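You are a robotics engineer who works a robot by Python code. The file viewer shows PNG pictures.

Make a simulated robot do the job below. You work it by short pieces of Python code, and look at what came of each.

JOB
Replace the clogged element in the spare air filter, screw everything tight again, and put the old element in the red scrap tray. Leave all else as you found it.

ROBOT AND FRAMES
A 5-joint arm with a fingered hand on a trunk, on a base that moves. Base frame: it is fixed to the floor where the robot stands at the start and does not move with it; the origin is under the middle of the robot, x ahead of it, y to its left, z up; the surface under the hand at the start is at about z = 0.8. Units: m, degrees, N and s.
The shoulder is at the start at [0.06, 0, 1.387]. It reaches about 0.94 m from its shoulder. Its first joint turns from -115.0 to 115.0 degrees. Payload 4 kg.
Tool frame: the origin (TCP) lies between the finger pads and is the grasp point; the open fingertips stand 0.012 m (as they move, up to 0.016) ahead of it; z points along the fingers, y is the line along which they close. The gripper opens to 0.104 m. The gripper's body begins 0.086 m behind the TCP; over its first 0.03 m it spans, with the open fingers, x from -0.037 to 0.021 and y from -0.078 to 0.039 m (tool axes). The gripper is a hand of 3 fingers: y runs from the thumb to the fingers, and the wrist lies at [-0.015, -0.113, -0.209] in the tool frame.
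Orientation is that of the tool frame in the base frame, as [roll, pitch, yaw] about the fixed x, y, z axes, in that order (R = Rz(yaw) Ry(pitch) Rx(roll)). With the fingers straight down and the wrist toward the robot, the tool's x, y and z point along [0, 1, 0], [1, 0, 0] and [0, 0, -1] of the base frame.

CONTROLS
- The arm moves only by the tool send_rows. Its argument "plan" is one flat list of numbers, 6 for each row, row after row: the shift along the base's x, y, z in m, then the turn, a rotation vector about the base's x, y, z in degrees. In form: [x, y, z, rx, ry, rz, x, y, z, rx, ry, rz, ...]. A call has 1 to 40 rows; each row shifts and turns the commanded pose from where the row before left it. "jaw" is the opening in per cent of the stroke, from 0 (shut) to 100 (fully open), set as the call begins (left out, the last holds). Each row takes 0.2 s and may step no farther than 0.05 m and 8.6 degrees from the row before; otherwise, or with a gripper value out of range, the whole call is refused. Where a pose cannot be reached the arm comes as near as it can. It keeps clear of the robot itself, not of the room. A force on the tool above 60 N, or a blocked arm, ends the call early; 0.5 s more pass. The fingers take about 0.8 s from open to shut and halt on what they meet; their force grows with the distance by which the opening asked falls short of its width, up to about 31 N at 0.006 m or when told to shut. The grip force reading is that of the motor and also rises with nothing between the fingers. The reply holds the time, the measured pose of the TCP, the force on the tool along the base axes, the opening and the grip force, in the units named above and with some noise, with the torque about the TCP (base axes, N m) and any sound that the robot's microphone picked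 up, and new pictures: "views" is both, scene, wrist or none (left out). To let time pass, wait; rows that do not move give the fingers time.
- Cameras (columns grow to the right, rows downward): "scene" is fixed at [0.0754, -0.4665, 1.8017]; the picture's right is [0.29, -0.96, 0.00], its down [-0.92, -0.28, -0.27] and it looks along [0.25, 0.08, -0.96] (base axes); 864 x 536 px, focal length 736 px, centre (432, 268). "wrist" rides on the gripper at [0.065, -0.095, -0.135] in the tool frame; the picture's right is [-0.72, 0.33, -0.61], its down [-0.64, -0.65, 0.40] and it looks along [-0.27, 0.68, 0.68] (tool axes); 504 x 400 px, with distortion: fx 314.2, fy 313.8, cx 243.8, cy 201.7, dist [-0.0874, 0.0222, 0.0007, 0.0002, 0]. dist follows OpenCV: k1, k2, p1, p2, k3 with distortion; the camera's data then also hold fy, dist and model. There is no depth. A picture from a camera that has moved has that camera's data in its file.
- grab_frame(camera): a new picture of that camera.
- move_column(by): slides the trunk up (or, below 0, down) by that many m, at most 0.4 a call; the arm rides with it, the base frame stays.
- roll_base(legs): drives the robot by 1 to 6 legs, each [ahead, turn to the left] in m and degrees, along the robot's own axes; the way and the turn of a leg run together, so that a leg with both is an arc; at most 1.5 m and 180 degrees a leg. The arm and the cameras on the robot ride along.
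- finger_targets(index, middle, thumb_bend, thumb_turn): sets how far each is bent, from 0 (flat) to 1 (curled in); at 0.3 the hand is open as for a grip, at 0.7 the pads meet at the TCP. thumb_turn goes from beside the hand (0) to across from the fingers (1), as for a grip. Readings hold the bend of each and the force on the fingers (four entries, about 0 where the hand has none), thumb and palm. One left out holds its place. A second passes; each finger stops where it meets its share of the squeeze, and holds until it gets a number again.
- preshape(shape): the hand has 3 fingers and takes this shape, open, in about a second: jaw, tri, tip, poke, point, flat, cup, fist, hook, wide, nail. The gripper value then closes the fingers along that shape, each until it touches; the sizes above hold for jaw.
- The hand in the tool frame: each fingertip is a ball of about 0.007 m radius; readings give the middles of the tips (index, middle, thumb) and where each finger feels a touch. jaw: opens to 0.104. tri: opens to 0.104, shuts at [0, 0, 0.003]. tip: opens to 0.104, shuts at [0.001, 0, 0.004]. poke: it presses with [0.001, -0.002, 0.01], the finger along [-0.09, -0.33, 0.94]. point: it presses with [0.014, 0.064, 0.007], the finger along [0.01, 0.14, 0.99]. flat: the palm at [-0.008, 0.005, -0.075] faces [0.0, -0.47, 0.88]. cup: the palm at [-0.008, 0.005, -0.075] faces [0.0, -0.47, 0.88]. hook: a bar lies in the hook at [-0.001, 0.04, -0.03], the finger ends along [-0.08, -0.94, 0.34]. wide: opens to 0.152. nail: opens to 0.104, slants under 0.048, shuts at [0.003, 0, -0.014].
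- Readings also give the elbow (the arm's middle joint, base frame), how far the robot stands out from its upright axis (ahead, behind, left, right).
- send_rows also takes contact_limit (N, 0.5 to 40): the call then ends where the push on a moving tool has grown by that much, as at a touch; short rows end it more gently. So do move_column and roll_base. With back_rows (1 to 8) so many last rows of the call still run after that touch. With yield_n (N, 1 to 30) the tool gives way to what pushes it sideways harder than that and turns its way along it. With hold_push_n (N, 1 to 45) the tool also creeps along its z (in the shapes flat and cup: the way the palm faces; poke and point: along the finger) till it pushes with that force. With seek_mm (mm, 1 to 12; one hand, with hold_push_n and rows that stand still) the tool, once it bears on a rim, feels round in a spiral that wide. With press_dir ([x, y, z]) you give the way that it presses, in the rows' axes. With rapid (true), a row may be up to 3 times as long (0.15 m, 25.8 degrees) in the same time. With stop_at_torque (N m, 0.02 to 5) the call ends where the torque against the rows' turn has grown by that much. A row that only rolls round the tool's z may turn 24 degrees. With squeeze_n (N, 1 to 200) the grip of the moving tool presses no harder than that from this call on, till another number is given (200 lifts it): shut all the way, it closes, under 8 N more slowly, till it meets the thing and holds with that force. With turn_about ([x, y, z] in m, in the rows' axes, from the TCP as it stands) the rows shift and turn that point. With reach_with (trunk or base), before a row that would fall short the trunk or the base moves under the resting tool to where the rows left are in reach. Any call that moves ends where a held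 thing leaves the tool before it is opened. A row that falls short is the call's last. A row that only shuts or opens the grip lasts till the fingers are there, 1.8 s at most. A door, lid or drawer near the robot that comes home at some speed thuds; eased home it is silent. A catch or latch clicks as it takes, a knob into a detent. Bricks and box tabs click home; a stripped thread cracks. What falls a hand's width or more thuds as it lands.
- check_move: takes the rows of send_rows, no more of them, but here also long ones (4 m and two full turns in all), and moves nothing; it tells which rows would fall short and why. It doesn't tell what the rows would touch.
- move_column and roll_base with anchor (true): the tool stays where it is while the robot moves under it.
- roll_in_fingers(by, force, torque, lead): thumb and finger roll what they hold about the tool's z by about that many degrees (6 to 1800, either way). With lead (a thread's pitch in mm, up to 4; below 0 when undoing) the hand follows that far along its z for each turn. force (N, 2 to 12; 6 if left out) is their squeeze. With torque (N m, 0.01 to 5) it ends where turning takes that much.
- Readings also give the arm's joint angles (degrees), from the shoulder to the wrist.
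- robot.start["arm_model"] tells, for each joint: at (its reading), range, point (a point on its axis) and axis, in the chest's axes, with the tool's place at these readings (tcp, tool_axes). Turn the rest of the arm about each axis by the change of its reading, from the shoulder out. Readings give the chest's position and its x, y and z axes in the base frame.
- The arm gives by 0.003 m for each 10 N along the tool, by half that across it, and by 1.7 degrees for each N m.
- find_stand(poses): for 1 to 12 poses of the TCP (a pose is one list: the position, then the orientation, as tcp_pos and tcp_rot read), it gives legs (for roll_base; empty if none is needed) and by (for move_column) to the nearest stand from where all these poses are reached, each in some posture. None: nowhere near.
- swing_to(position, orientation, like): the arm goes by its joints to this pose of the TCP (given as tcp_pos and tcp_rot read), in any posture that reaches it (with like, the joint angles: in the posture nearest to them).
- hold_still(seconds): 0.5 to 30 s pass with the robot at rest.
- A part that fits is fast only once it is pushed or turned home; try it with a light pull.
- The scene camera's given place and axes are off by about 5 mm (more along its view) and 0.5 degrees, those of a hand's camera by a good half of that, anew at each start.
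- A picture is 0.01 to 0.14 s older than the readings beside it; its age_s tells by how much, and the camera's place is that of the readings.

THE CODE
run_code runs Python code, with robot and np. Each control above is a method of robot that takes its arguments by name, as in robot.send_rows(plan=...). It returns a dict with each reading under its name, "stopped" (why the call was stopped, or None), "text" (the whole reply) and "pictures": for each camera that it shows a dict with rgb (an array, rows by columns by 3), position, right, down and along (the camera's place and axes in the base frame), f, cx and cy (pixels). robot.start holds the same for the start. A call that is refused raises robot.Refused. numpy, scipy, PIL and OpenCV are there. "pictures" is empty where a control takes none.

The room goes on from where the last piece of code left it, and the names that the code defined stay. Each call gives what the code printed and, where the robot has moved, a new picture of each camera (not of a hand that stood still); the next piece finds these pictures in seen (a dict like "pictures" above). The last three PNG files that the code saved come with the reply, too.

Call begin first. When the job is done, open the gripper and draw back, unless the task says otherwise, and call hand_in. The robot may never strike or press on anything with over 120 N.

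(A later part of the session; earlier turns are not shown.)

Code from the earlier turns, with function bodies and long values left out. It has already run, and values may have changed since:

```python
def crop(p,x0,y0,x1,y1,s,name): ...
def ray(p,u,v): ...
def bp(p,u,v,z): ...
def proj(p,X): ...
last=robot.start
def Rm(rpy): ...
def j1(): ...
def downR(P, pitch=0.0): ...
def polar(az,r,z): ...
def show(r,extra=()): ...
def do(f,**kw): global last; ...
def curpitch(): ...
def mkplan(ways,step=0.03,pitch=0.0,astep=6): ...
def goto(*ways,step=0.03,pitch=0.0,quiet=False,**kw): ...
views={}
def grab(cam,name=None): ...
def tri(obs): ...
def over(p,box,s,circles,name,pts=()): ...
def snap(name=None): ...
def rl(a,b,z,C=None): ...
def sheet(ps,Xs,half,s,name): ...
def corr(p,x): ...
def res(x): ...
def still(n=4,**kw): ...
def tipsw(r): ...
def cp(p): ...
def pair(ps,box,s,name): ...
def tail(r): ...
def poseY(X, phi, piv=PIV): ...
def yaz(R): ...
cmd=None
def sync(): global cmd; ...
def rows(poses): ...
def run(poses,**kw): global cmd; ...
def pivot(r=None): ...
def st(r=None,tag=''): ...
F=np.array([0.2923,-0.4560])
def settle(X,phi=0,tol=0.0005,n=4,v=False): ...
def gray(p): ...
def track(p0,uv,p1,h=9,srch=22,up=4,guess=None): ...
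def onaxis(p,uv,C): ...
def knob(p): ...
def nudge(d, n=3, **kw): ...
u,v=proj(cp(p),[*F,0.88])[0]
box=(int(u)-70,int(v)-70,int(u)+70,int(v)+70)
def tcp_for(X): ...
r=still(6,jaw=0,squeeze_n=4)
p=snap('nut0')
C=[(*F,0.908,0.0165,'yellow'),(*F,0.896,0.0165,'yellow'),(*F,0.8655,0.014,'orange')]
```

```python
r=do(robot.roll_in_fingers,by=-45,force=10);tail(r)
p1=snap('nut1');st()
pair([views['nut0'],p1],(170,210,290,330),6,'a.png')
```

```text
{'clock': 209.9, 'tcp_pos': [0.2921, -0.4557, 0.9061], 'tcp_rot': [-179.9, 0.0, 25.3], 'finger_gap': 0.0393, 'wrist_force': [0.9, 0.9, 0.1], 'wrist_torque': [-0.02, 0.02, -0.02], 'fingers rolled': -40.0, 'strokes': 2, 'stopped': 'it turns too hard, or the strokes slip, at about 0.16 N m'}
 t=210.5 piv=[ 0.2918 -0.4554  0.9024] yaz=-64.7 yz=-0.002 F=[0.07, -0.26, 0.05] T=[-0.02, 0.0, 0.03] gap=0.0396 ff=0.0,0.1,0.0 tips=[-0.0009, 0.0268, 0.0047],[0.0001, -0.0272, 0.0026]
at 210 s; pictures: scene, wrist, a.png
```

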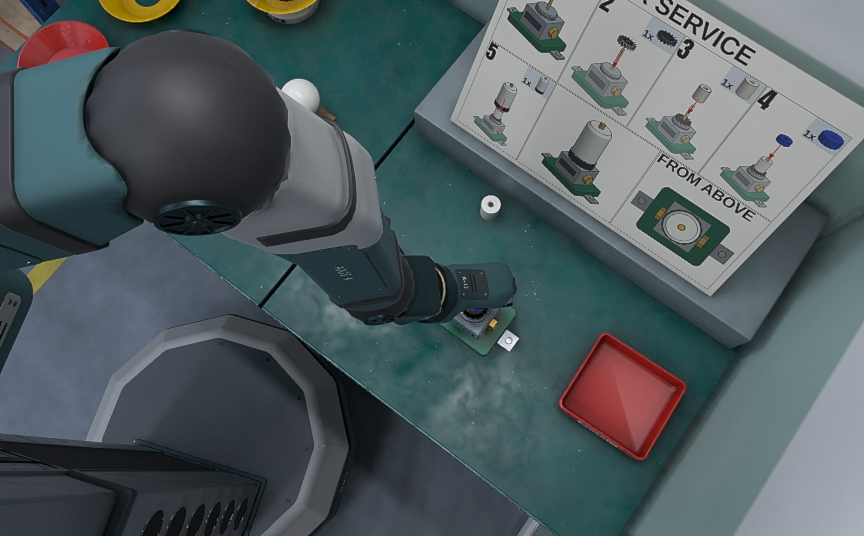

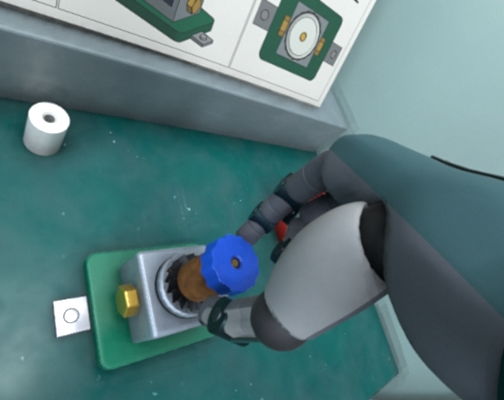

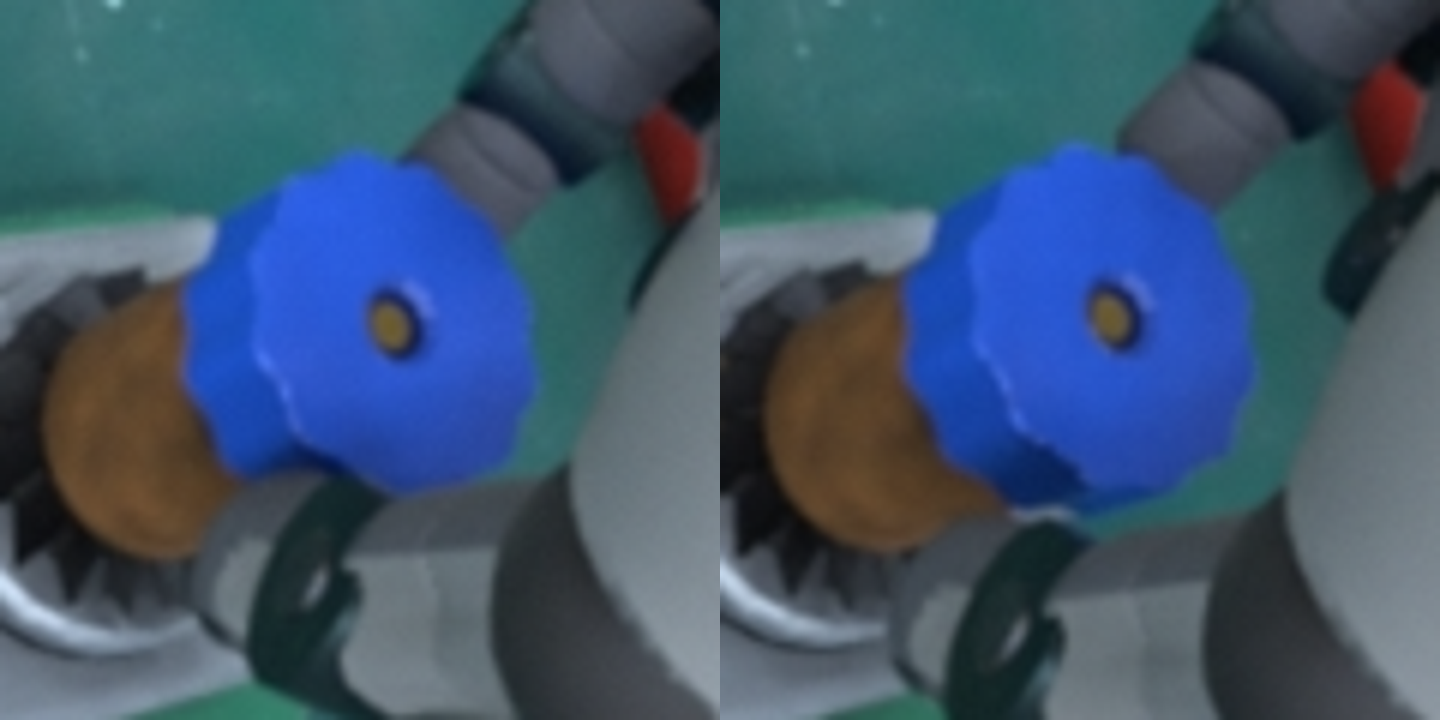

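```python
def touch(r=None):
    r=r or last;return [l for l in r['text'].split('\n') if l.startswith('touch')]
def swing(phis,X=None,**kw):
    # relative swing: rows follow the nominal path, whatever the readings say
    global cmd
    X=XS if X is None else X
    cmd=poseY(X,phis[0]);return run([poseY(X,ph) for ph in phis[1:]],**kw)
XS=np.array([*F,0.902])
still(2,jaw=45)
swing([0,-3,-6,-9,-12,-12]);st()
r=still(6,jaw=0,squeeze_n=24);st(tag='grip');print(touch())
pa=snap();prev=-12
for ph in (-10,-8,-6,-4,-2,0,3,6,9,12):
    r=swing([prev,ph,ph]);prev=ph;st(tag=ph)
    if abs(r['wrist_torque'][2])>0.9 or r['stopped'] or np.linalg.norm(r['wrist_force'])>14: break
pb=snap();print(touch())
pair([pa,pb],(170,210,290,330),6,'a.png')
```

```text
t=212.4 piv=[ 0.2921 -0.4547  0.9032] yaz=-77.8 yz=0.002 F=[-0.1, -0.6, -0.1] T=[-0.01, 0.01, -0.02] gap=0.0461 ff=0.0,0.0,0.0 tips=[0.0002, 0.0311, 0.0045],[-0.0005, -0.0309, 0.0031] 
grip t=215.1 piv=[ 0.2911 -0.4566  0.9026] yaz=-77.7 yz=0.002 F=[-0.3, -0.63, 0.0] T=[0.02, 0.03, -0.02] gap=0.0268 ff=17.8,0.0,17.2 tips=[-0.0006, 0.0188, 0.004],[-0.0003, -0.0207, 0.0028] 
['touch: [[0.0012, 0.0145, 0.0039], -, [0.0011, -0.0161, 0.0036]]']
-10 t=216.3 piv=[ 0.2884 -0.4568  0.9031] yaz=-76.1 yz=0.005 F=[-4.1, -2.4, -0.2] T=[0.01, 0.04, -0.19] gap=0.0265 ff=22.8,0.0,18.9 tips=[0.0045, 0.0189, 0.0041],[0.002, -0.0203, 0.0024] 
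-8 t=216.8 piv=[ 0.2883 -0.457   0.9032] yaz=-74.0 yz=0.003 F=[-4.9, -1.9, -0.3] T=[-0.04, 0.03, -0.24] gap=0.0268 ff=23.2,0.0,19.5 tips=[0.0045, 0.0189, 0.0041],[0.002, -0.0203, 0.0024] 
-6 t=217.3 piv=[ 0.2872 -0.4575  0.9028] yaz=-72.0 yz=0.003 F=[-4.8, -4.6, 1.3] T=[-0.06, 0.03, -0.26] gap=0.0268 ff=24.4,0.1,19.3 tips=[0.0029, 0.0187, 0.0037],[0.0024, -0.0209, 0.0024] 
-4 t=217.9 piv=[ 0.2867 -0.4579  0.9029] yaz=-69.8 yz=0.005 F=[-4.2, -3.7, -0.2] T=[-0.03, 0.01, -0.27] gap=0.0268 ff=24.5,0.0,19.4 tips=[0.0029, 0.0187, 0.0037],[0.0037, -0.0213, 0.0028] 
-2 t=218.5 piv=[ 0.2874 -0.458   0.903 ] yaz=-67.8 yz=0.005 F=[-2.3, -3.6, 1.7] T=[-0.04, 0.01, -0.2] gap=0.0268 ff=23.9,0.1,21.3 tips=[0.0029, 0.0187, 0.0037],[0.0037, -0.0213, 0.0028] 
0 t=219.1 piv=[ 0.2881 -0.4578  0.9032] yaz=-65.4 yz=0.005 F=[-2.7, -2.0, -0.1] T=[-0.03, -0.01, -0.17] gap=0.0265 ff=22.8,0.1,21.4 tips=[0.0037, 0.0196, 0.004],[0.0037, -0.0213, 0.0028] 
3 t=219.8 piv=[ 0.288  -0.4581  0.9034] yaz=-62.0 yz=0.005 F=[-2.4, -2.1, 0.2] T=[-0.04, -0.03, -0.24] gap=0.0265 ff=22.6,0.1,21.4 tips=[0.0037, 0.0196, 0.004],[0.0055, -0.0215, 0.0029] 
6 t=220.4 piv=[ 0.288  -0.4581  0.9036] yaz=-58.7 yz=0.002 F=[-1.0, -3.0, -0.5] T=[-0.02, 0.0, -0.32] gap=0.0263 ff=25.0,0.0,22.1 tips=[0.003, 0.0189, 0.004],[0.0055, -0.0215, 0.0029] 
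9 t=221.2 piv=[ 0.29   -0.4576  0.9037] yaz=-55.2 yz=0.000 F=[1.8, -2.2, -0.1] T=[-0.09, -0.16, -0.13] gap=0.0295 ff=22.2,0.1,18.9 tips=[0.0162, 0.0163, 0.0027],[-0.0062, -0.0186, 0.0016] 
12 t=222.0 piv=[ 0.2928 -0.4566  0.9043] yaz=-51.4 yz=-0.009 F=[0.1, -3.4, 0.0] T=[0.06, 0.0, 0.18] gap=0.0241 ff=23.4,0.1,20.8 tips=[-0.0004, 0.0198, 0.0035],[-0.0005, -0.0201, 0.003] 
['touch: [[0.0006, 0.0159, 0.0043], -, [0.0006, -0.016, 0.0034]]']
at 223 s; pictures: scene, wrist, a.png
```

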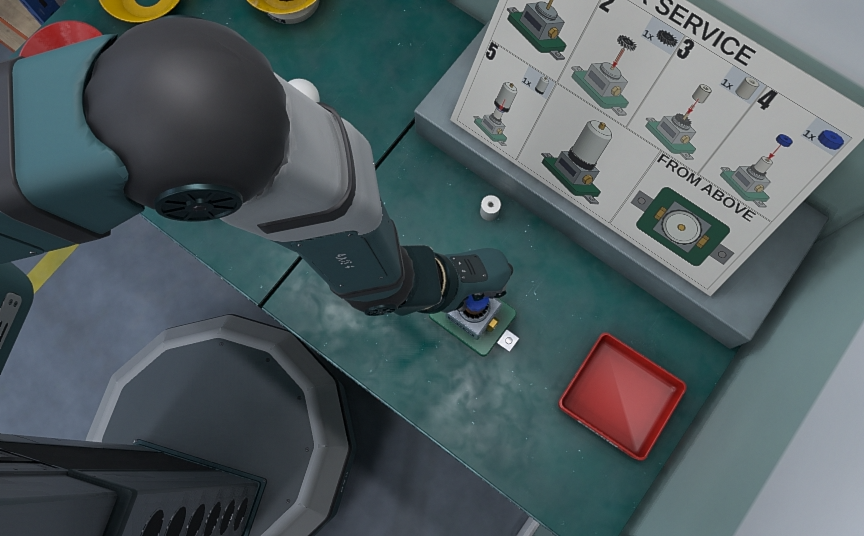

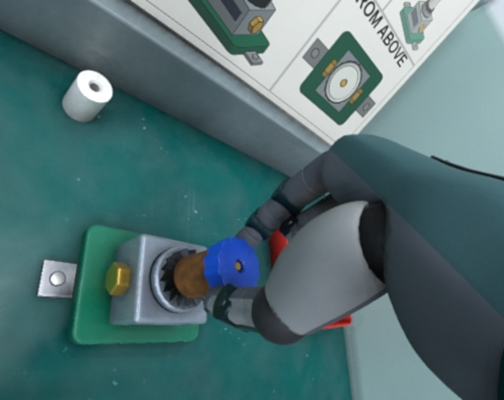

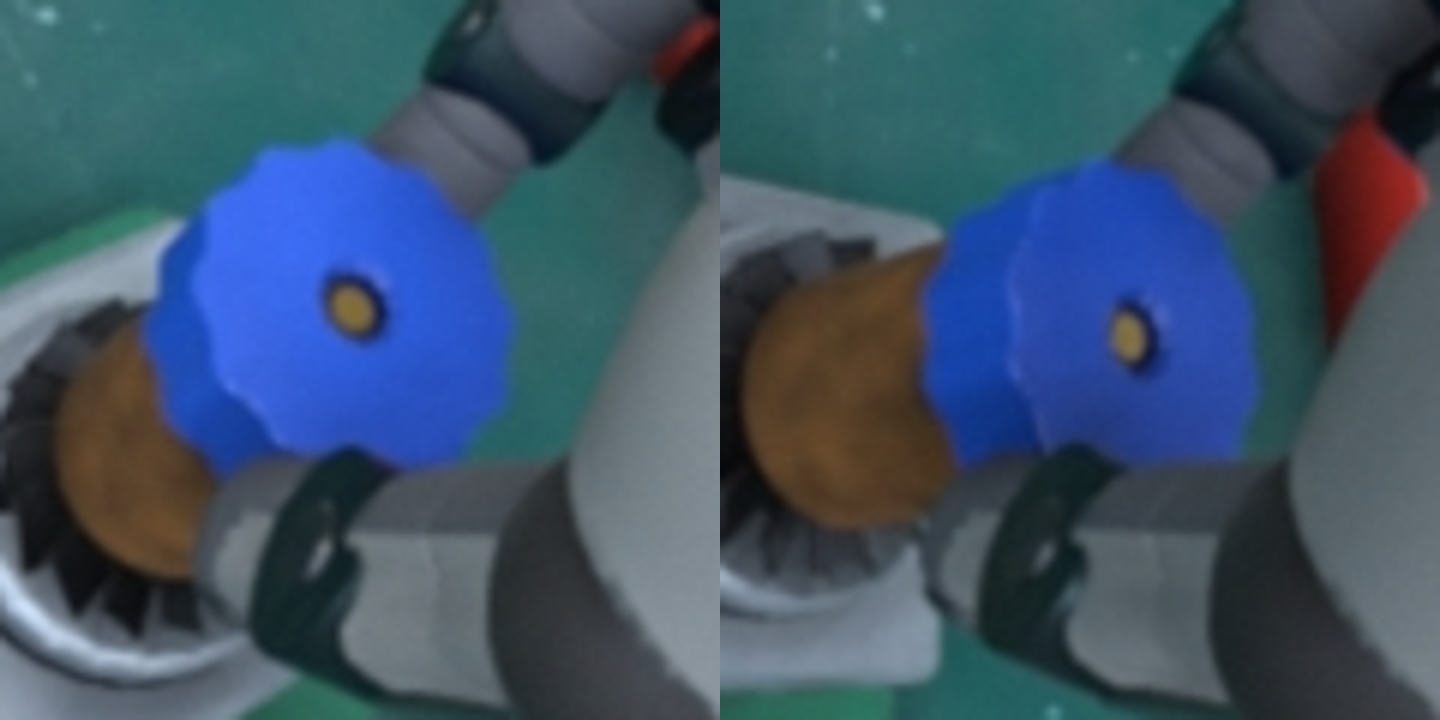

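```python
r=still(4,jaw=45);st(tag='open')
swing([12,9,6,3,0,0]);st()
p2=snap('nut2')
from scipy import ndimage as ndi
def bluemask(p):
    a=np.asarray(p['rgb']).astype(np.float32);return (a[...,2]-np.maximum(a[...,0],a[...,1]))
def hole(p,guess=None):
    b=bluemask(p);m=b>45;lab,n=ndi.label(m);k=1+np.argmax([(lab==i+1).sum() for i in range(n)]) if guess is None else None
    big=lab==k;fill=ndi.binary_fill_holes(big);h=fill&~big
    l2,n2=ndi.label(h)
    if n2==0: return None
    k2=1+np.argmax([(l2==i+1).sum() for i in range(n2)]);yy,xx=np.nonzero(l2==k2)
    return np.array([xx.mean()+.5,yy.mean()+.5])
def lobes(p,zt=0.908,a0=-80,a1=60,plot=None):
    q=cp(p);c=bp(q,*hole(p),zt);b=bluemask(p)
    look=np.degrees(np.arctan2(c[1]-q['position'][1],c[0]-q['position'][0]))
    ang=np.radians(look+np.arange(a0,a1,1.0));rs=np.arange(0.012,0.021,0.00005);R=[]
    for t in ang:
        uv=proj(q,np.stack([c[0]+rs*np.cos(t),c[1]+rs*np.sin(t),zt+0*rs],1))
        v=ndi.map_coordinates(b,[uv[:,1]-.5,uv[:,0]-.5],order=1);th=(v[:10].mean()+v[-10:].mean())/2
        R.append(rs[np.argmax(v<th)])
    R=np.array(R);t=ang-ang.mean();best=[]
    for n in (10,11,12,13,14,16):
        A=np.stack([np.cos(n*ang),np.sin(n*ang),1+0*t,t,t*t,t**3],1);x,rr=np.linalg.lstsq(A,R,rcond=None)[:2]
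        best.append((float(rr[0]),n,round(float(np.degrees(np.arctan2(x[1],x[0]))/n%(360/n)),1),round(1000*float(np.hypot(x[0],x[1])),2),round(1000*R.mean(),1)))
    return [b[1:] for b in best if b[1]==12][0],min(best)[1],c[:2].round(4)
for k,p in (('open0',views['open0']),('nut0',views['nut0']),('nut1',views['nut1']),('pa',pa),('pb',pb),('nut2',p2)): print(k,hole(p).round(1),lobes(p))
pair([views['nut1'],p2],(170,210,290,330),6,'a.png')
```

```text
open t=224.1 piv=[ 0.2919 -0.4557  0.903 ] yaz=-51.6 yz=-0.007 F=[0.03, -0.53, -0.53] T=[0.01, 0.02, -0.02] gap=0.048 ff=0.0,0.0,0.0 tips=[0.0008, 0.0303, 0.0037],[0.0004, -0.0321, 0.0032] 
 t=225.3 piv=[ 0.2924 -0.455   0.9043] yaz=-64.9 yz=-0.000 F=[0.1, -0.2, -0.1] T=[-0.06, 0.03, 0.0] gap=0.048 ff=0.0,0.0,0.0 tips=[0.0008, 0.0303, 0.0037],[0.0004, -0.0321, 0.0032] 
open0 [238.1 168.7] ((12, 9.3, 0.3, np.float64(17.1)), 13, array([ 0.294 , -0.4547]))
nut0 [235.3 264.4] ((12, 10.4, 0.34, np.float64(16.8)), 13, array([ 0.2942, -0.4544]))
nut1 [235.3 263.1] ((12, 10.8, 0.39, np.float64(16.7)), 13, array([ 0.2942, -0.4543]))
pa [228.7 261.5] ((12, 10.8, 0.36, np.float64(16.7)), 13, array([ 0.2946, -0.456 ]))
pb [238.5 266.3] ((12, 29.6, 0.29, np.float64(16.6)), 13, array([ 0.2939, -0.4559]))
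nut2 [236.  264.2] ((12, 28.5, 0.35, np.float64(16.7)), 13, array([ 0.295 , -0.4539]))
at 226 s; pictures: scene, wrist, a.png
```

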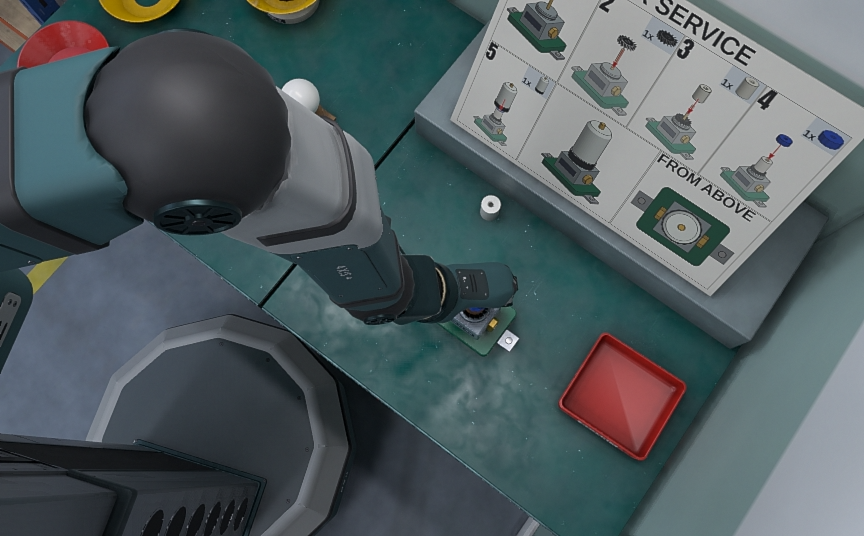

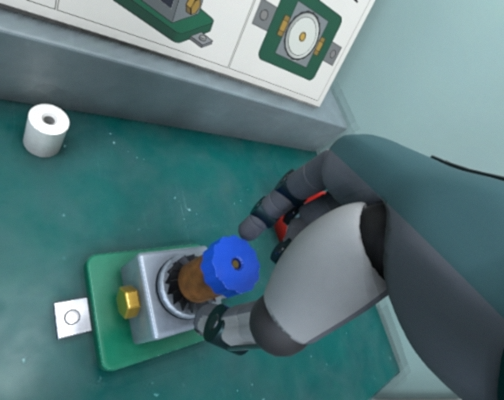

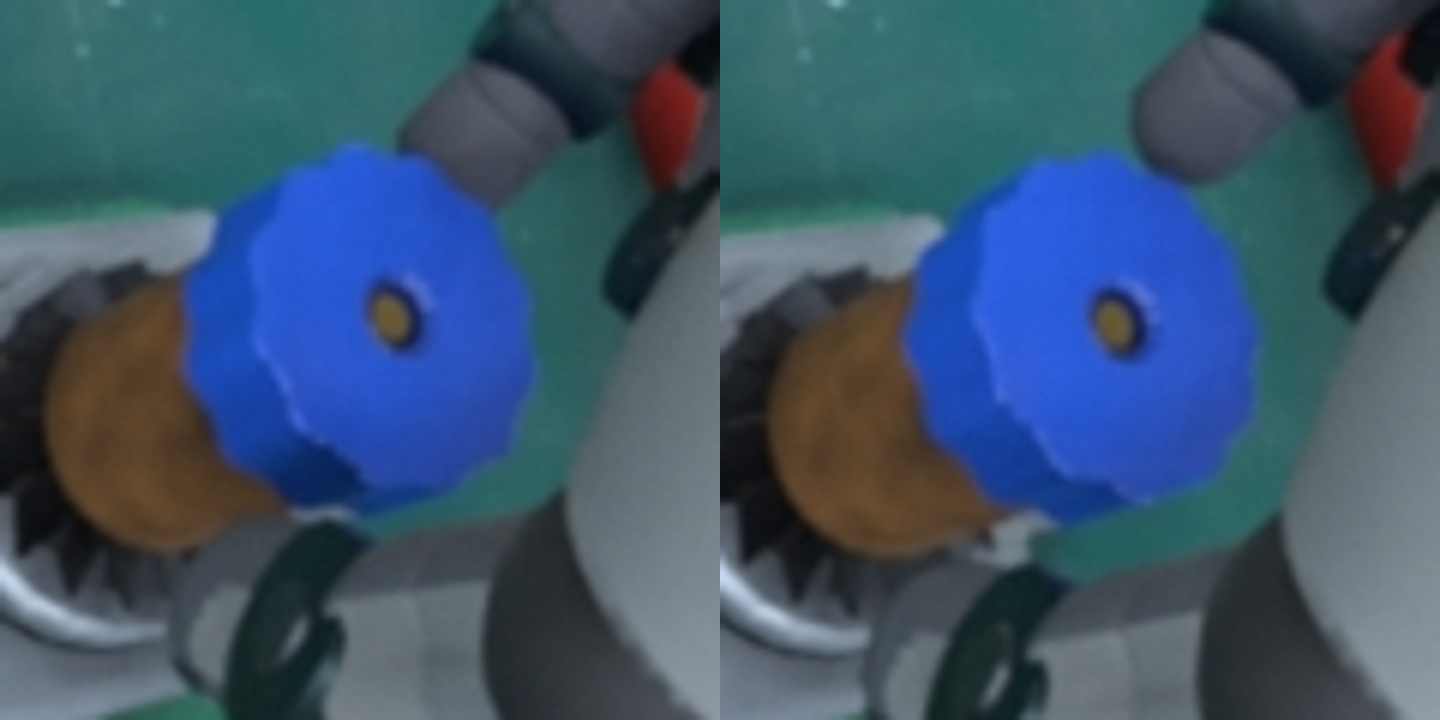

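```python
def nutz(p):
    h=hole(p);z,l=onaxis(cp(p),h,np.array([0.2943,-0.4545]))
    m=bluemask(p)>45;lab,n=ndi.label(m);k=1+np.argmax([(lab==i+1).sum() for i in range(n)]);yy,xx=np.nonzero(ndi.binary_fill_holes(lab==k))
    return f"hole={None if h is None else h.round(1)} z={z:.4f} lat={1000*l:.1f} cen=({xx.mean():.1f},{yy.mean():.1f}) area={len(xx)}"
print(nutz(p2));ps=[];tot=0
for by in (-90,-180,-180):
    r=do(robot.roll_in_fingers,by=by,force=8 if by==-90 else 5);tail(r);tot+=r['fingers rolled']
    p=snap();ps.append(p);print(tot,nutz(p))
    if r['stopped']: break
pair(ps,(170,210,290,330),4.2,'a.png')
```

```text
hole=[236.  264.2] z=0.9071 lat=0.6 cen=(230.1,265.9) area=2792
{'clock': 239.3, 'tcp_pos': [0.2922, -0.4551, 0.9082], 'tcp_rot': [-180.0, -0.1, 25.2], 'finger_gap': 0.0347, 'wrist_force': [0.0, 0.7, 0.7], 'wrist_torque': [0.03, -0.01, -0.03], 'fingers rolled': -89.0, 'strokes': 5, 'stopped': None}
-89.0 hole=[235.8 263.5] z=0.9074 lat=0.6 cen=(230.1,264.9) area=2750
{'clock': 256.9, 'tcp_pos': [0.2923, -0.4552, 0.9083], 'tcp_rot': [-180.0, -0.1, 25.2], 'finger_gap': 0.0393, 'wrist_force': [-0.4, 0.7, -0.6], 'wrist_torque': [0.01, 0.0, 0.03], 'fingers rolled': -180.0, 'strokes': 7, 'stopped': None}
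-269.0 hole=[236.5 263.4] z=0.9079 lat=0.5 cen=(230.8,264.7) area=2747
{'clock': 274.1, 'tcp_pos': [0.2923, -0.4552, 0.9083], 'tcp_rot': [-180.0, -0.1, 25.2], 'finger_gap': 0.0343, 'wrist_force': [-0.2, -0.4, 0.3], 'wrist_torque': [-0.02, 0.01, -0.01], 'fingers rolled': -178.0, 'strokes': 7, 'stopped': None}
-447.0 hole=[236.8 263.1] z=0.9083 lat=0.6 cen=(231.6,263.9) area=2714
at 275 s; pictures: scene, wrist, a.png
```

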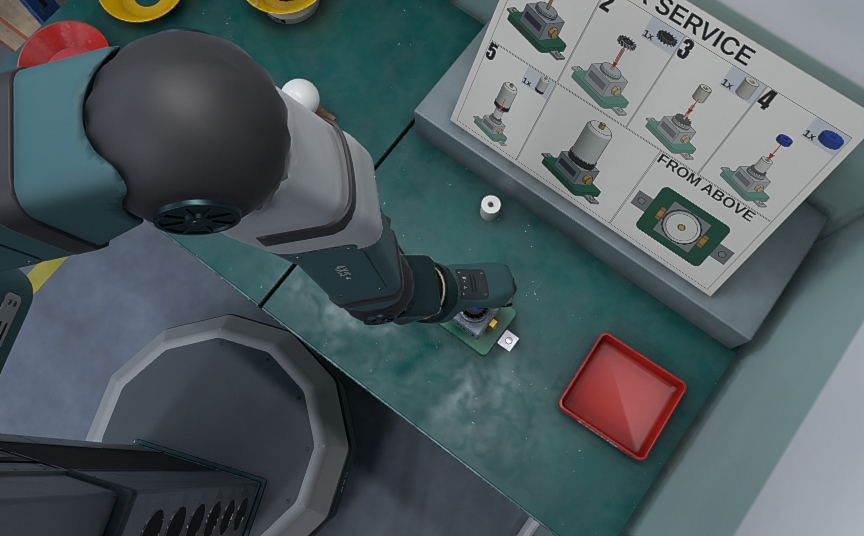

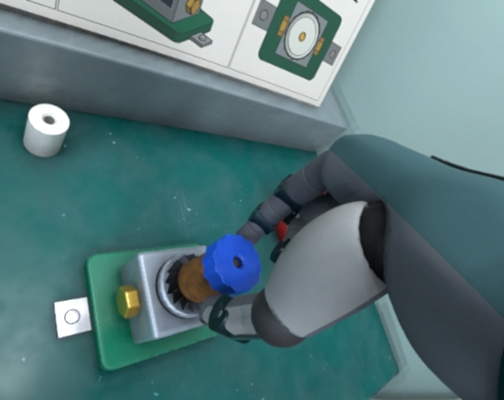

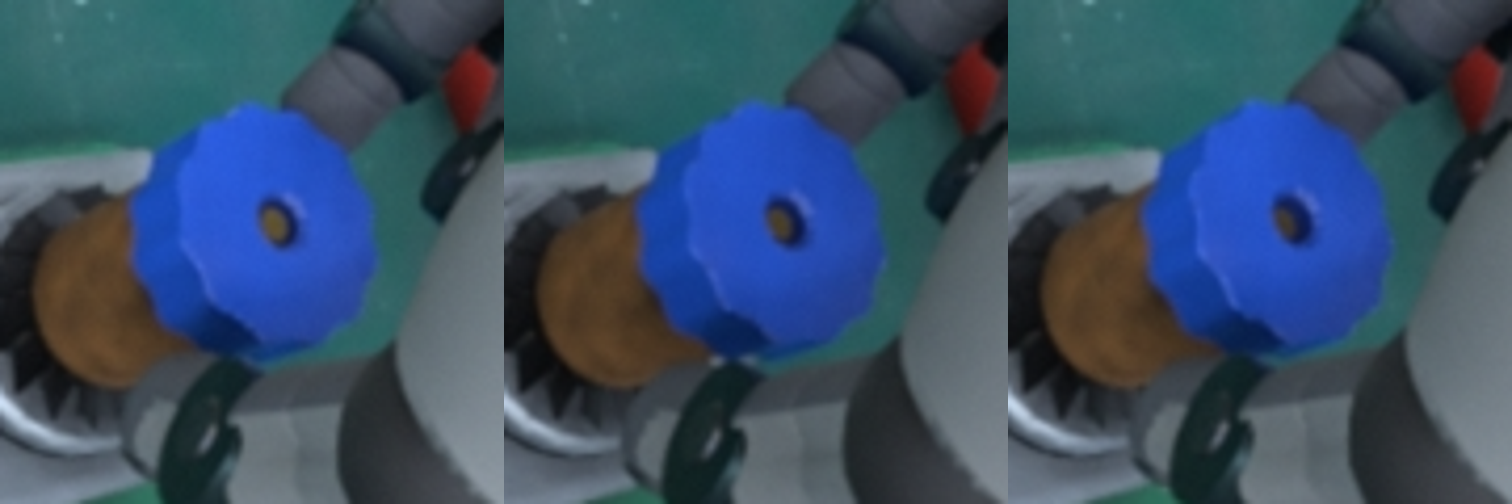

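```python
r=do(robot.roll_in_fingers,by=-540,force=5,lead=-1);tail(r);tot+=r['fingers rolled']
p=snap();print(tot,nutz(p));st();print(touch())
pair([ps[-1],p],(170,210,290,330),6,'a.png')
```

```text
{'clock': 275.8, 'tcp_pos': [0.2924, -0.4557, 0.908], 'tcp_rot': [179.9, -0.1, 25.2], 'finger_gap': 0.0277, 'wrist_force': [0.3, -1.4, -0.4], 'wrist_torque': [-0.05, -0.04, -0.02], 'fingers rolled': 0.0, 'strokes': 0, 'stopped': 'the wrist has no room to roll'}
-447.0 hole=[235.2 262.3] z=0.9085 lat=-0.3 cen=(230.0,262.2) area=2676
 t=276.4 piv=[ 0.2919 -0.4566  0.9026] yaz=-64.9 yz=0.002 F=[-0.78, -2.37, 0.36] T=[-0.06, -0.02, -0.03] gap=0.0265 ff=20.9,0.0,19.8 tips=[0.0033, 0.0198, 0.0043],[-0.0015, -0.0203, 0.0016] 
['touch: [[0.0038, 0.0166, 0.004], -, [-0.0011, -0.015, 0.002]]']
at 276 s; pictures: scene, wrist, a.png
```

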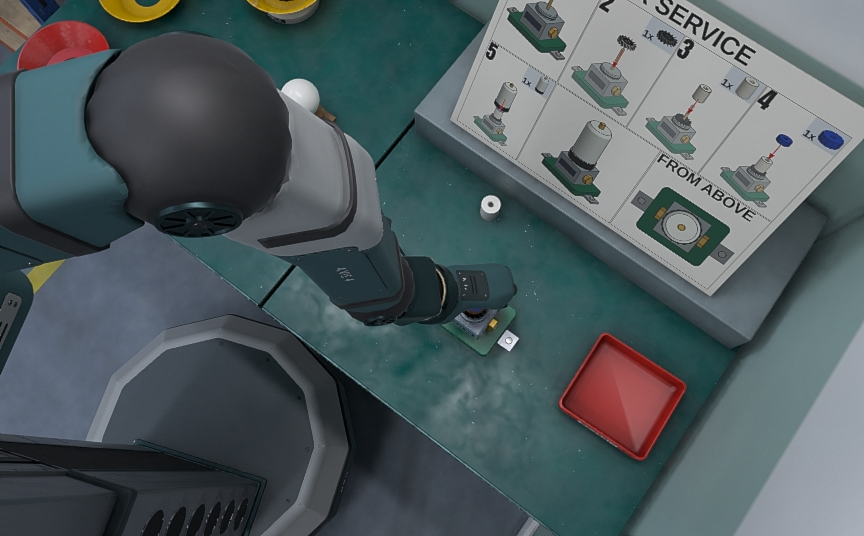

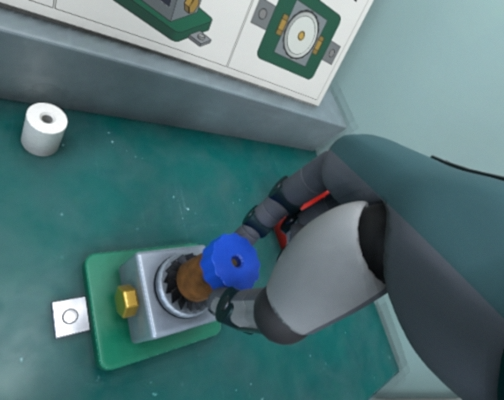

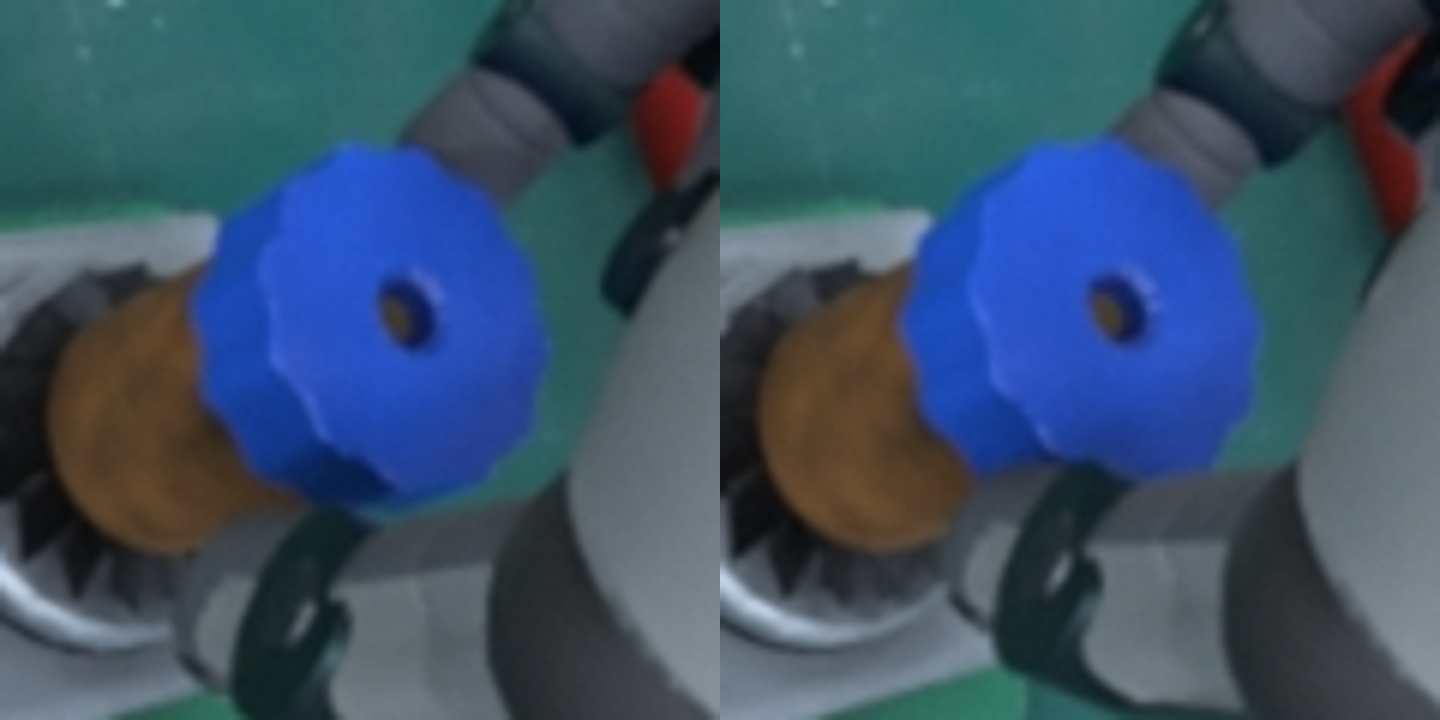

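```python
r=still(3,jaw=36,squeeze_n=5);nudge([0,0,0.001]);st()
def cen(p):
    b=bluemask(p);m=b>45;lab,n=ndi.label(m);k=1+np.argmax([(lab==i+1).sum() for i in range(n)]);mm=ndi.binary_fill_holes(lab==k)
    mm[int(hole(p)[1])+22:]=False
    yy,xx=np.nonzero(mm);return xx.mean()
p=snap();print(tot,nutz(p));ps=[p];xs=[cen(p)]
for i in range(5):
    r=do(robot.roll_in_fingers,by=-180,force=4);tot+=r['fingers rolled']
    p=snap();ps.append(p);xs.append(cen(p));print(tot,r['strokes'],r['stopped'],nutz(p),round(xs[-1]-xs[-2],2))
    if r['stopped'] or xs[-1]-xs[-2]<0.15: break
pair([ps[0],ps[-2],ps[-1]],(170,210,290,330),4.2,'a.png')
```

```text
t=278.6 piv=[ 0.293  -0.4553  0.9054] yaz=-64.8 yz=-0.000 F=[-0.22, 0.08, -0.2] T=[-0.03, -0.01, -0.01] gap=0.0402 ff=0.0,0.0,0.0 tips=[0.0007, 0.0261, 0.0044],[-0.0013, -0.0272, 0.0018] 
-447.0 hole=[237.  265.1] z=0.9097 lat=1.0 cen=(231.7,266.1) area=2757
-624.0 7 None hole=[237.7 264.7] z=0.9103 lat=1.0 cen=(232.3,265.8) area=2751 0.68
-802.0 6 None hole=[237.7 265.1] z=0.9103 lat=0.8 cen=(232.8,266.0) area=2781 0.42
-981.0 6 None hole=[237.8 265.2] z=0.9102 lat=0.7 cen=(232.9,266.1) area=2792 0.13
at 328 s; pictures: scene, wrist, a.png
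```

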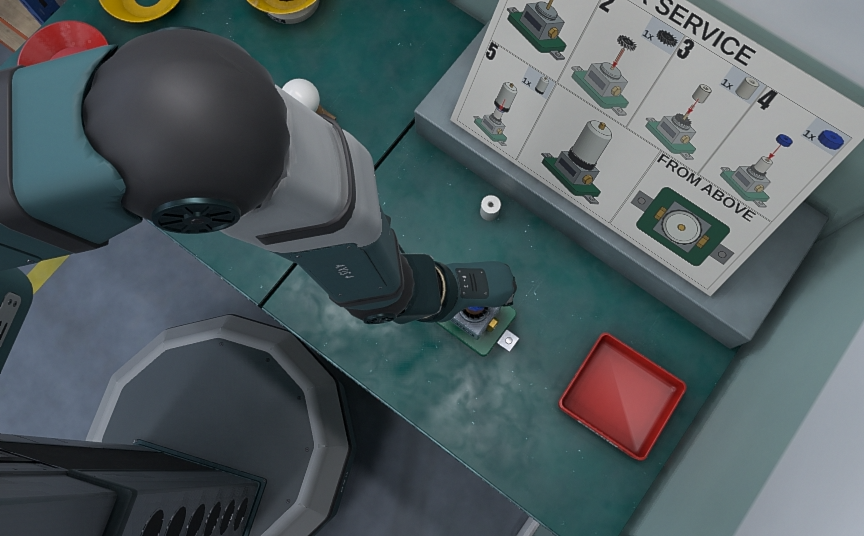

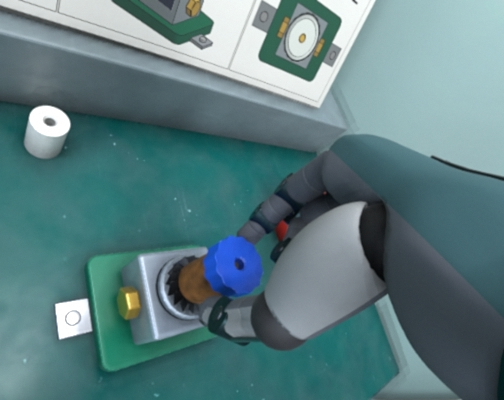

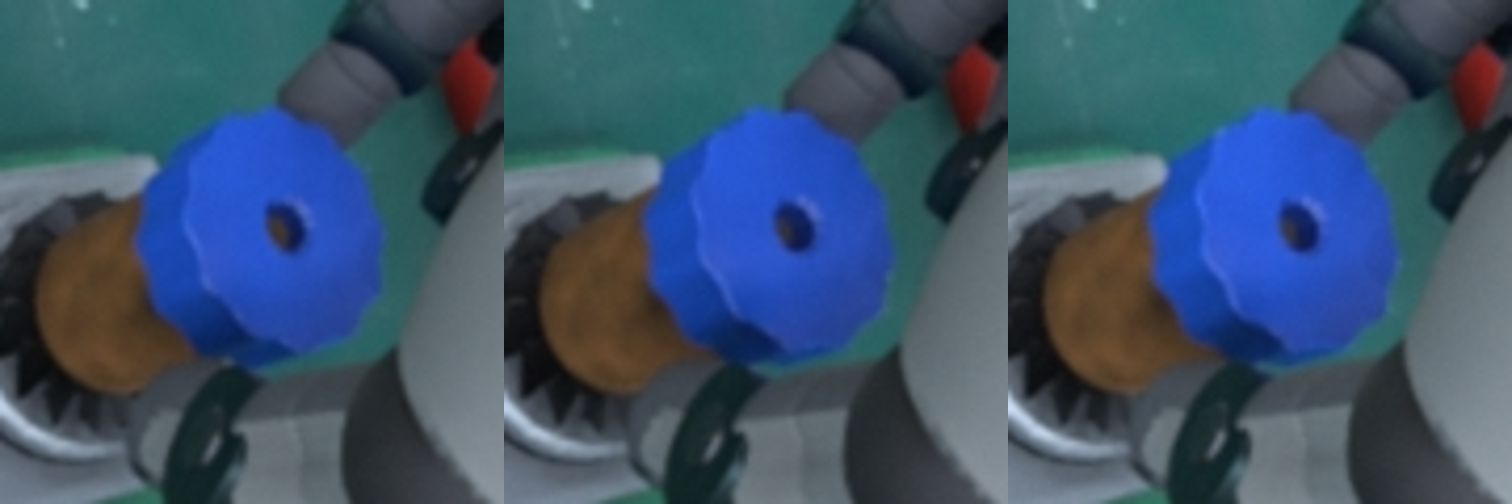

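```python
r=still(6,jaw=0,squeeze_n=8);st(tag='grip');print(touch());pg=snap('nut_grip');nut_grip_piv=pivot();print(nutz(pg))
r=nudge([0,0,0.004],step=0.001,contact_limit=3);st()
p=snap();print(nutz(p));st()
if not r['stopped'] and last['mean force'][2]>-1.5:
    r=nudge([0,0,0.022],step=0.002,contact_limit=3);st();p=snap('nut_up');print(nutz(p))
pair([pg,p],(150,210,290,340),5,'a.png')
```

```text
grip t=329.5 piv=[ 0.293  -0.4553  0.9054] yaz=-64.8 yz=-0.000 F=[-0.14, 0.02, -0.11] T=[0.01, 0.01, 0.03] gap=0.03 ff=5.8,0.0,6.0 tips=[0.0004, 0.0206, 0.0039],[-0.0003, -0.021, 0.0035] 
['touch: [[-0.0004, 0.0153, 0.0036], -, [0.0002, -0.0155, 0.0028]]']
hole=[237.9 264.7] z=0.9105 lat=1.0 cen=(233.4,263.6) area=2571
 t=331.5 piv=[ 0.2923 -0.4549  0.9082] yaz=-64.8 yz=0.000 F=[0.03, -0.34, -0.35] T=[-0.02, 0.0, 0.02] gap=0.0298 ff=6.1,0.0,6.0 tips=[0.0004, 0.0206, 0.0039],[-0.0003, -0.021, 0.0035] 
Traceback (most recent call last):
  File "code30", line 4, in <module>
    p=snap();print(nutz(p));st()
                   ~~~~^^^
  File "code27", line 3, in nutz
    h=hole(p);z,l=onaxis(cp(p),h,np.array([0.2943,-0.4545]))
                  ~~~~~~^^^^^^^^^^^^^^^^^^^^^^^^^^^^^^^^^^^^
  File "code17", line 11, in onaxis
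    o,d=ray(p,*uv);t=((np.array(C)-o[:2])@d[:2])/(d[:2]@d[:2]);X=o+t*d
        ~~~^^^^^^^
TypeError: Value after * must be an iterable, not NoneType
at 332 s; pictures: scene, wrist
```

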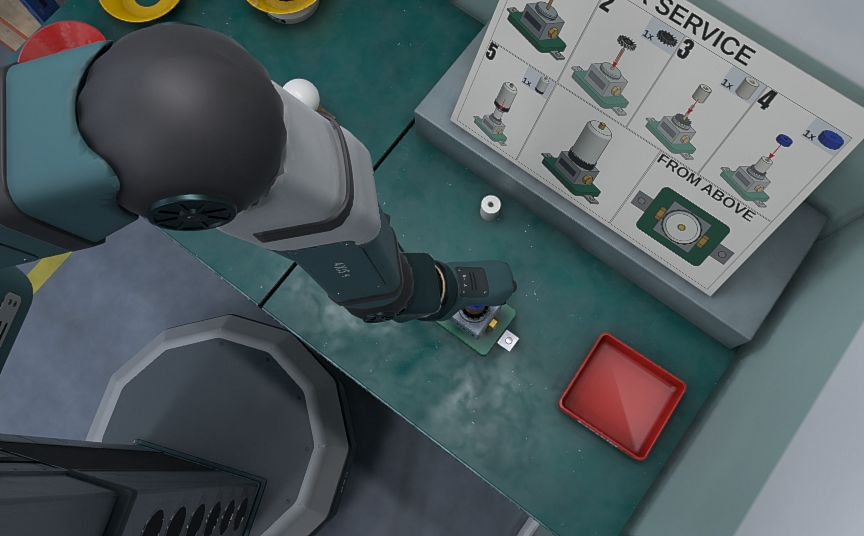

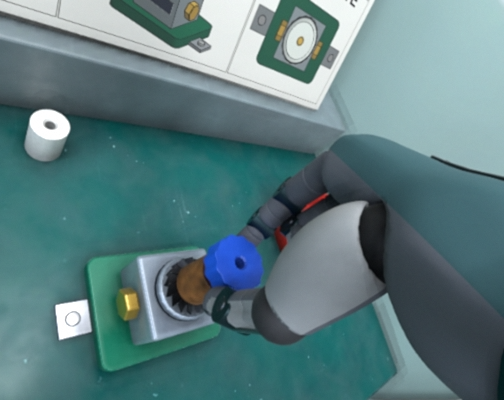

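```python
refs=[views['nut_grip'],p]
for dz in (0.005,0.005,0.008,0.015):
    r=nudge([0,0,dz],step=0.002,contact_limit=3);q=snap();st();refs.append(q)
    if r['stopped']: break
nutrefs=refs
pair(refs[2:],(150,220,280,340),3,'a.png')
crop(refs[-1],140,220,280,340,7,'b.png')
```

```text
t=333.9 piv=[ 0.2941 -0.4527  0.9123] yaz=-64.8 yz=0.000 F=[0.24, 0.18, -0.32] T=[0.03, -0.03, 0.0] gap=0.0301 ff=5.9,0.0,5.9 tips=[0.0018, 0.021, 0.0042],[0.0, -0.0212, 0.0019] 
 t=335.7 piv=[ 0.294  -0.455   0.9186] yaz=-64.8 yz=0.000 F=[0.2, 0.32, 0.15] T=[-0.02, 0.01, -0.01] gap=0.0301 ff=6.0,0.1,6.0 tips=[0.0018, 0.021, 0.0042],[0.0014, -0.021, 0.0032] 
 t=337.7 piv=[ 0.2935 -0.4549  0.9274] yaz=-64.8 yz=0.000 F=[-0.1, -0.14, -0.01] T=[0.04, -0.02, -0.03] gap=0.0301 ff=6.0,0.0,6.1 tips=[0.0018, 0.021, 0.0042],[0.0014, -0.021, 0.0032] 
 t=340.5 piv=[ 0.2937 -0.4549  0.9423] yaz=-64.8 yz=0.000 F=[0.2, -0.35, -0.03] T=[-0.02, -0.03, 0.0] gap=0.0301 ff=6.1,0.0,6.0 tips=[0.0018, 0.021, 0.0042],[0.0014, -0.021, 0.0032]
at 341 s; pictures: scene, wrist, a.png, b.png
```

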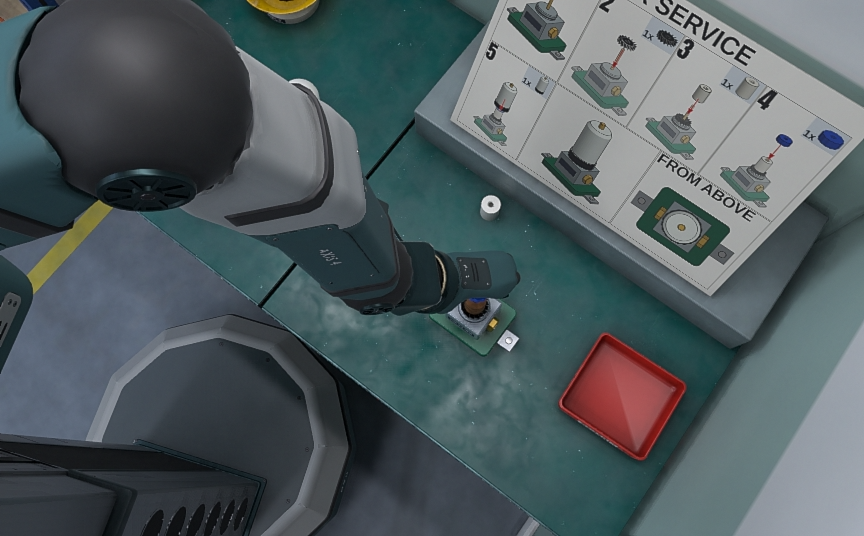

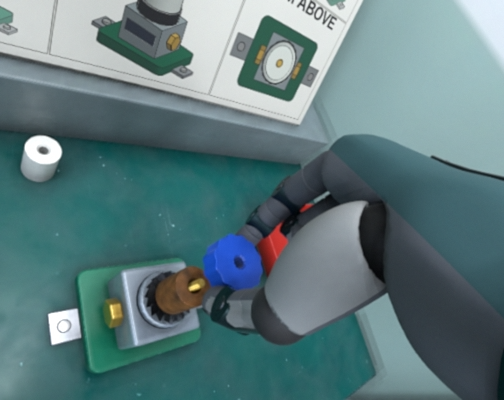

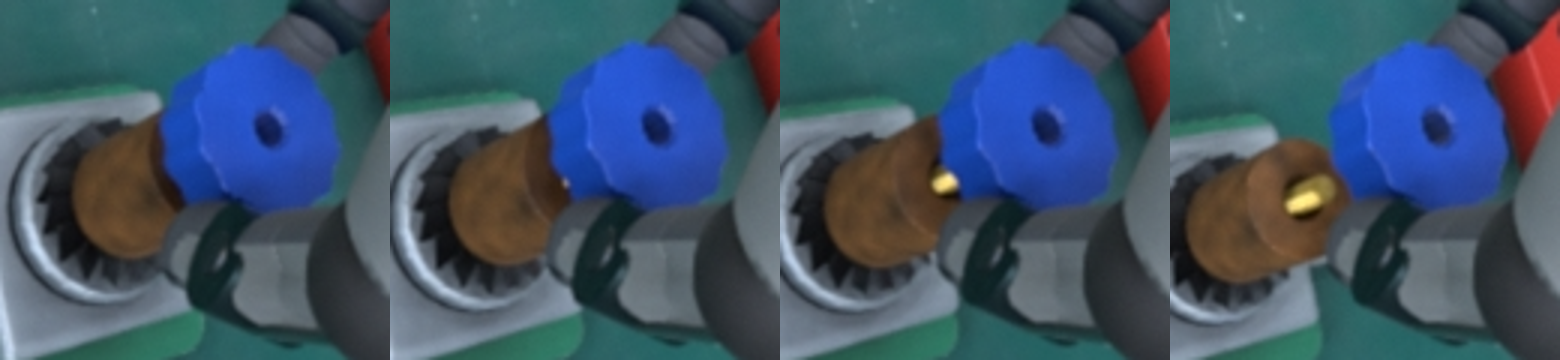

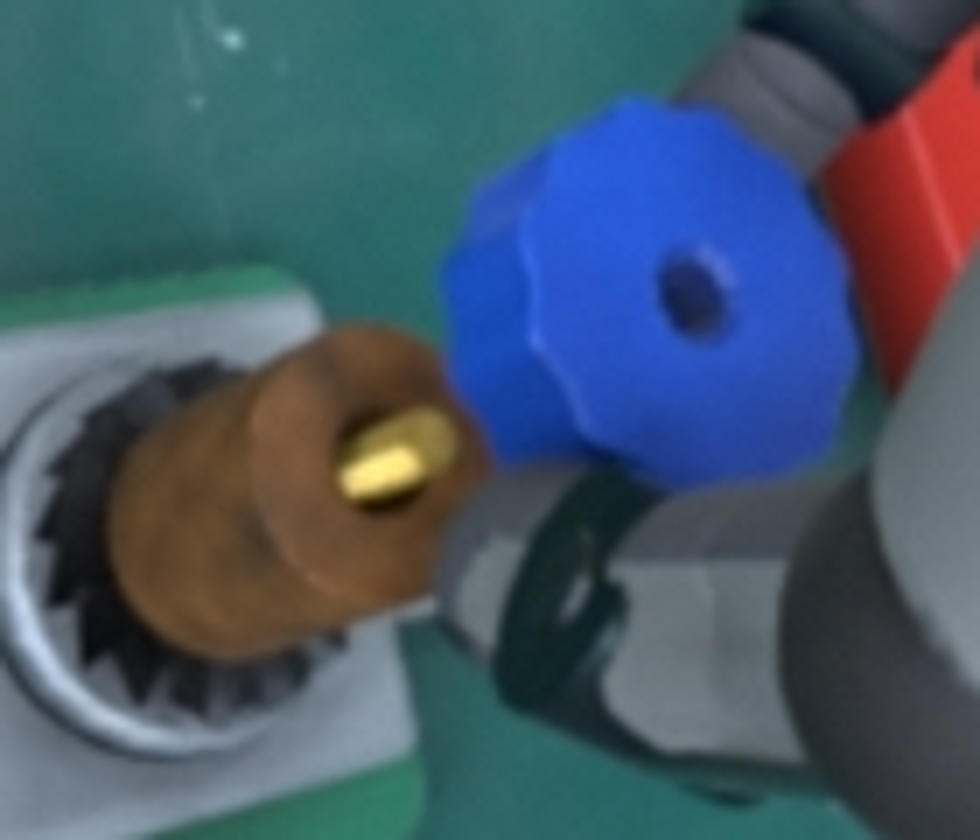

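```python
PN=polar(-44,0.50,0)[:2];print(PN)
r=goto([*F,0.955],[*PN,0.955],step=0.02)
r=goto([*PN,0.83],step=0.015,contact_limit=4)
r=nudge([0,0,-0.03],step=0.0015,contact_limit=2,n=1);st()
p=snap('nut_down');st();print(touch());nut_down_piv=pivot()
crop(p,170,200,310,340,6,'a.png')
```

```text
[ 0.4189699  -0.34822919]
clock=343.1 | stopped=None | tcp_pos=[0.419, -0.3487, 0.9548] | tcp_rot=[-180.0, 0.1, 44.2] | wrist_force=[0.1, -0.7, 0.4] | wrist_torque=[0.01, 0.02, 0.0] | finger_gap=0.0301 | grip_force=8.6
clock=348.6 | stopped=None | tcp_pos=[0.4203, -0.3449, 0.8295] | tcp_rot=[-179.9, 0.0, 44.2] | wrist_force=[0.6, -0.5, -0.1] | wrist_torque=[-0.04, 0.02, 0.02] | finger_gap=0.028 | grip_force=8.2
 t=351.7 piv=[ 0.4176 -0.3455  0.8088] yaz=-45.8 yz=-0.002 F=[0.5, 0.5, 0.5] T=[0.0, -0.02, 0.03] gap=0.028 ff=6.4,0.0,7.0 tips=[0.0018, 0.021, 0.0042],[0.0003, -0.0216, 0.0034] stopped in row 13: the force on the tool changed by as much as was asked; the commanded pose now lies on the row's line, as far along as the tool got
 t=352.3 piv=[ 0.4176 -0.3455  0.8088] yaz=-45.8 yz=-0.002 F=[-0.02, 0.03, 0.56] T=[0.0, -0.01, -0.03] gap=0.028 ff=6.4,0.0,7.1 tips=[0.0018, 0.021, 0.0042],[0.0003, -0.0216, 0.0034] 
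['touch: [[-0.0002, 0.0158, 0.0041], -, [0.0008, -0.0169, 0.0042]]']
at 352 s; pictures: scene, wrist, a.png
```

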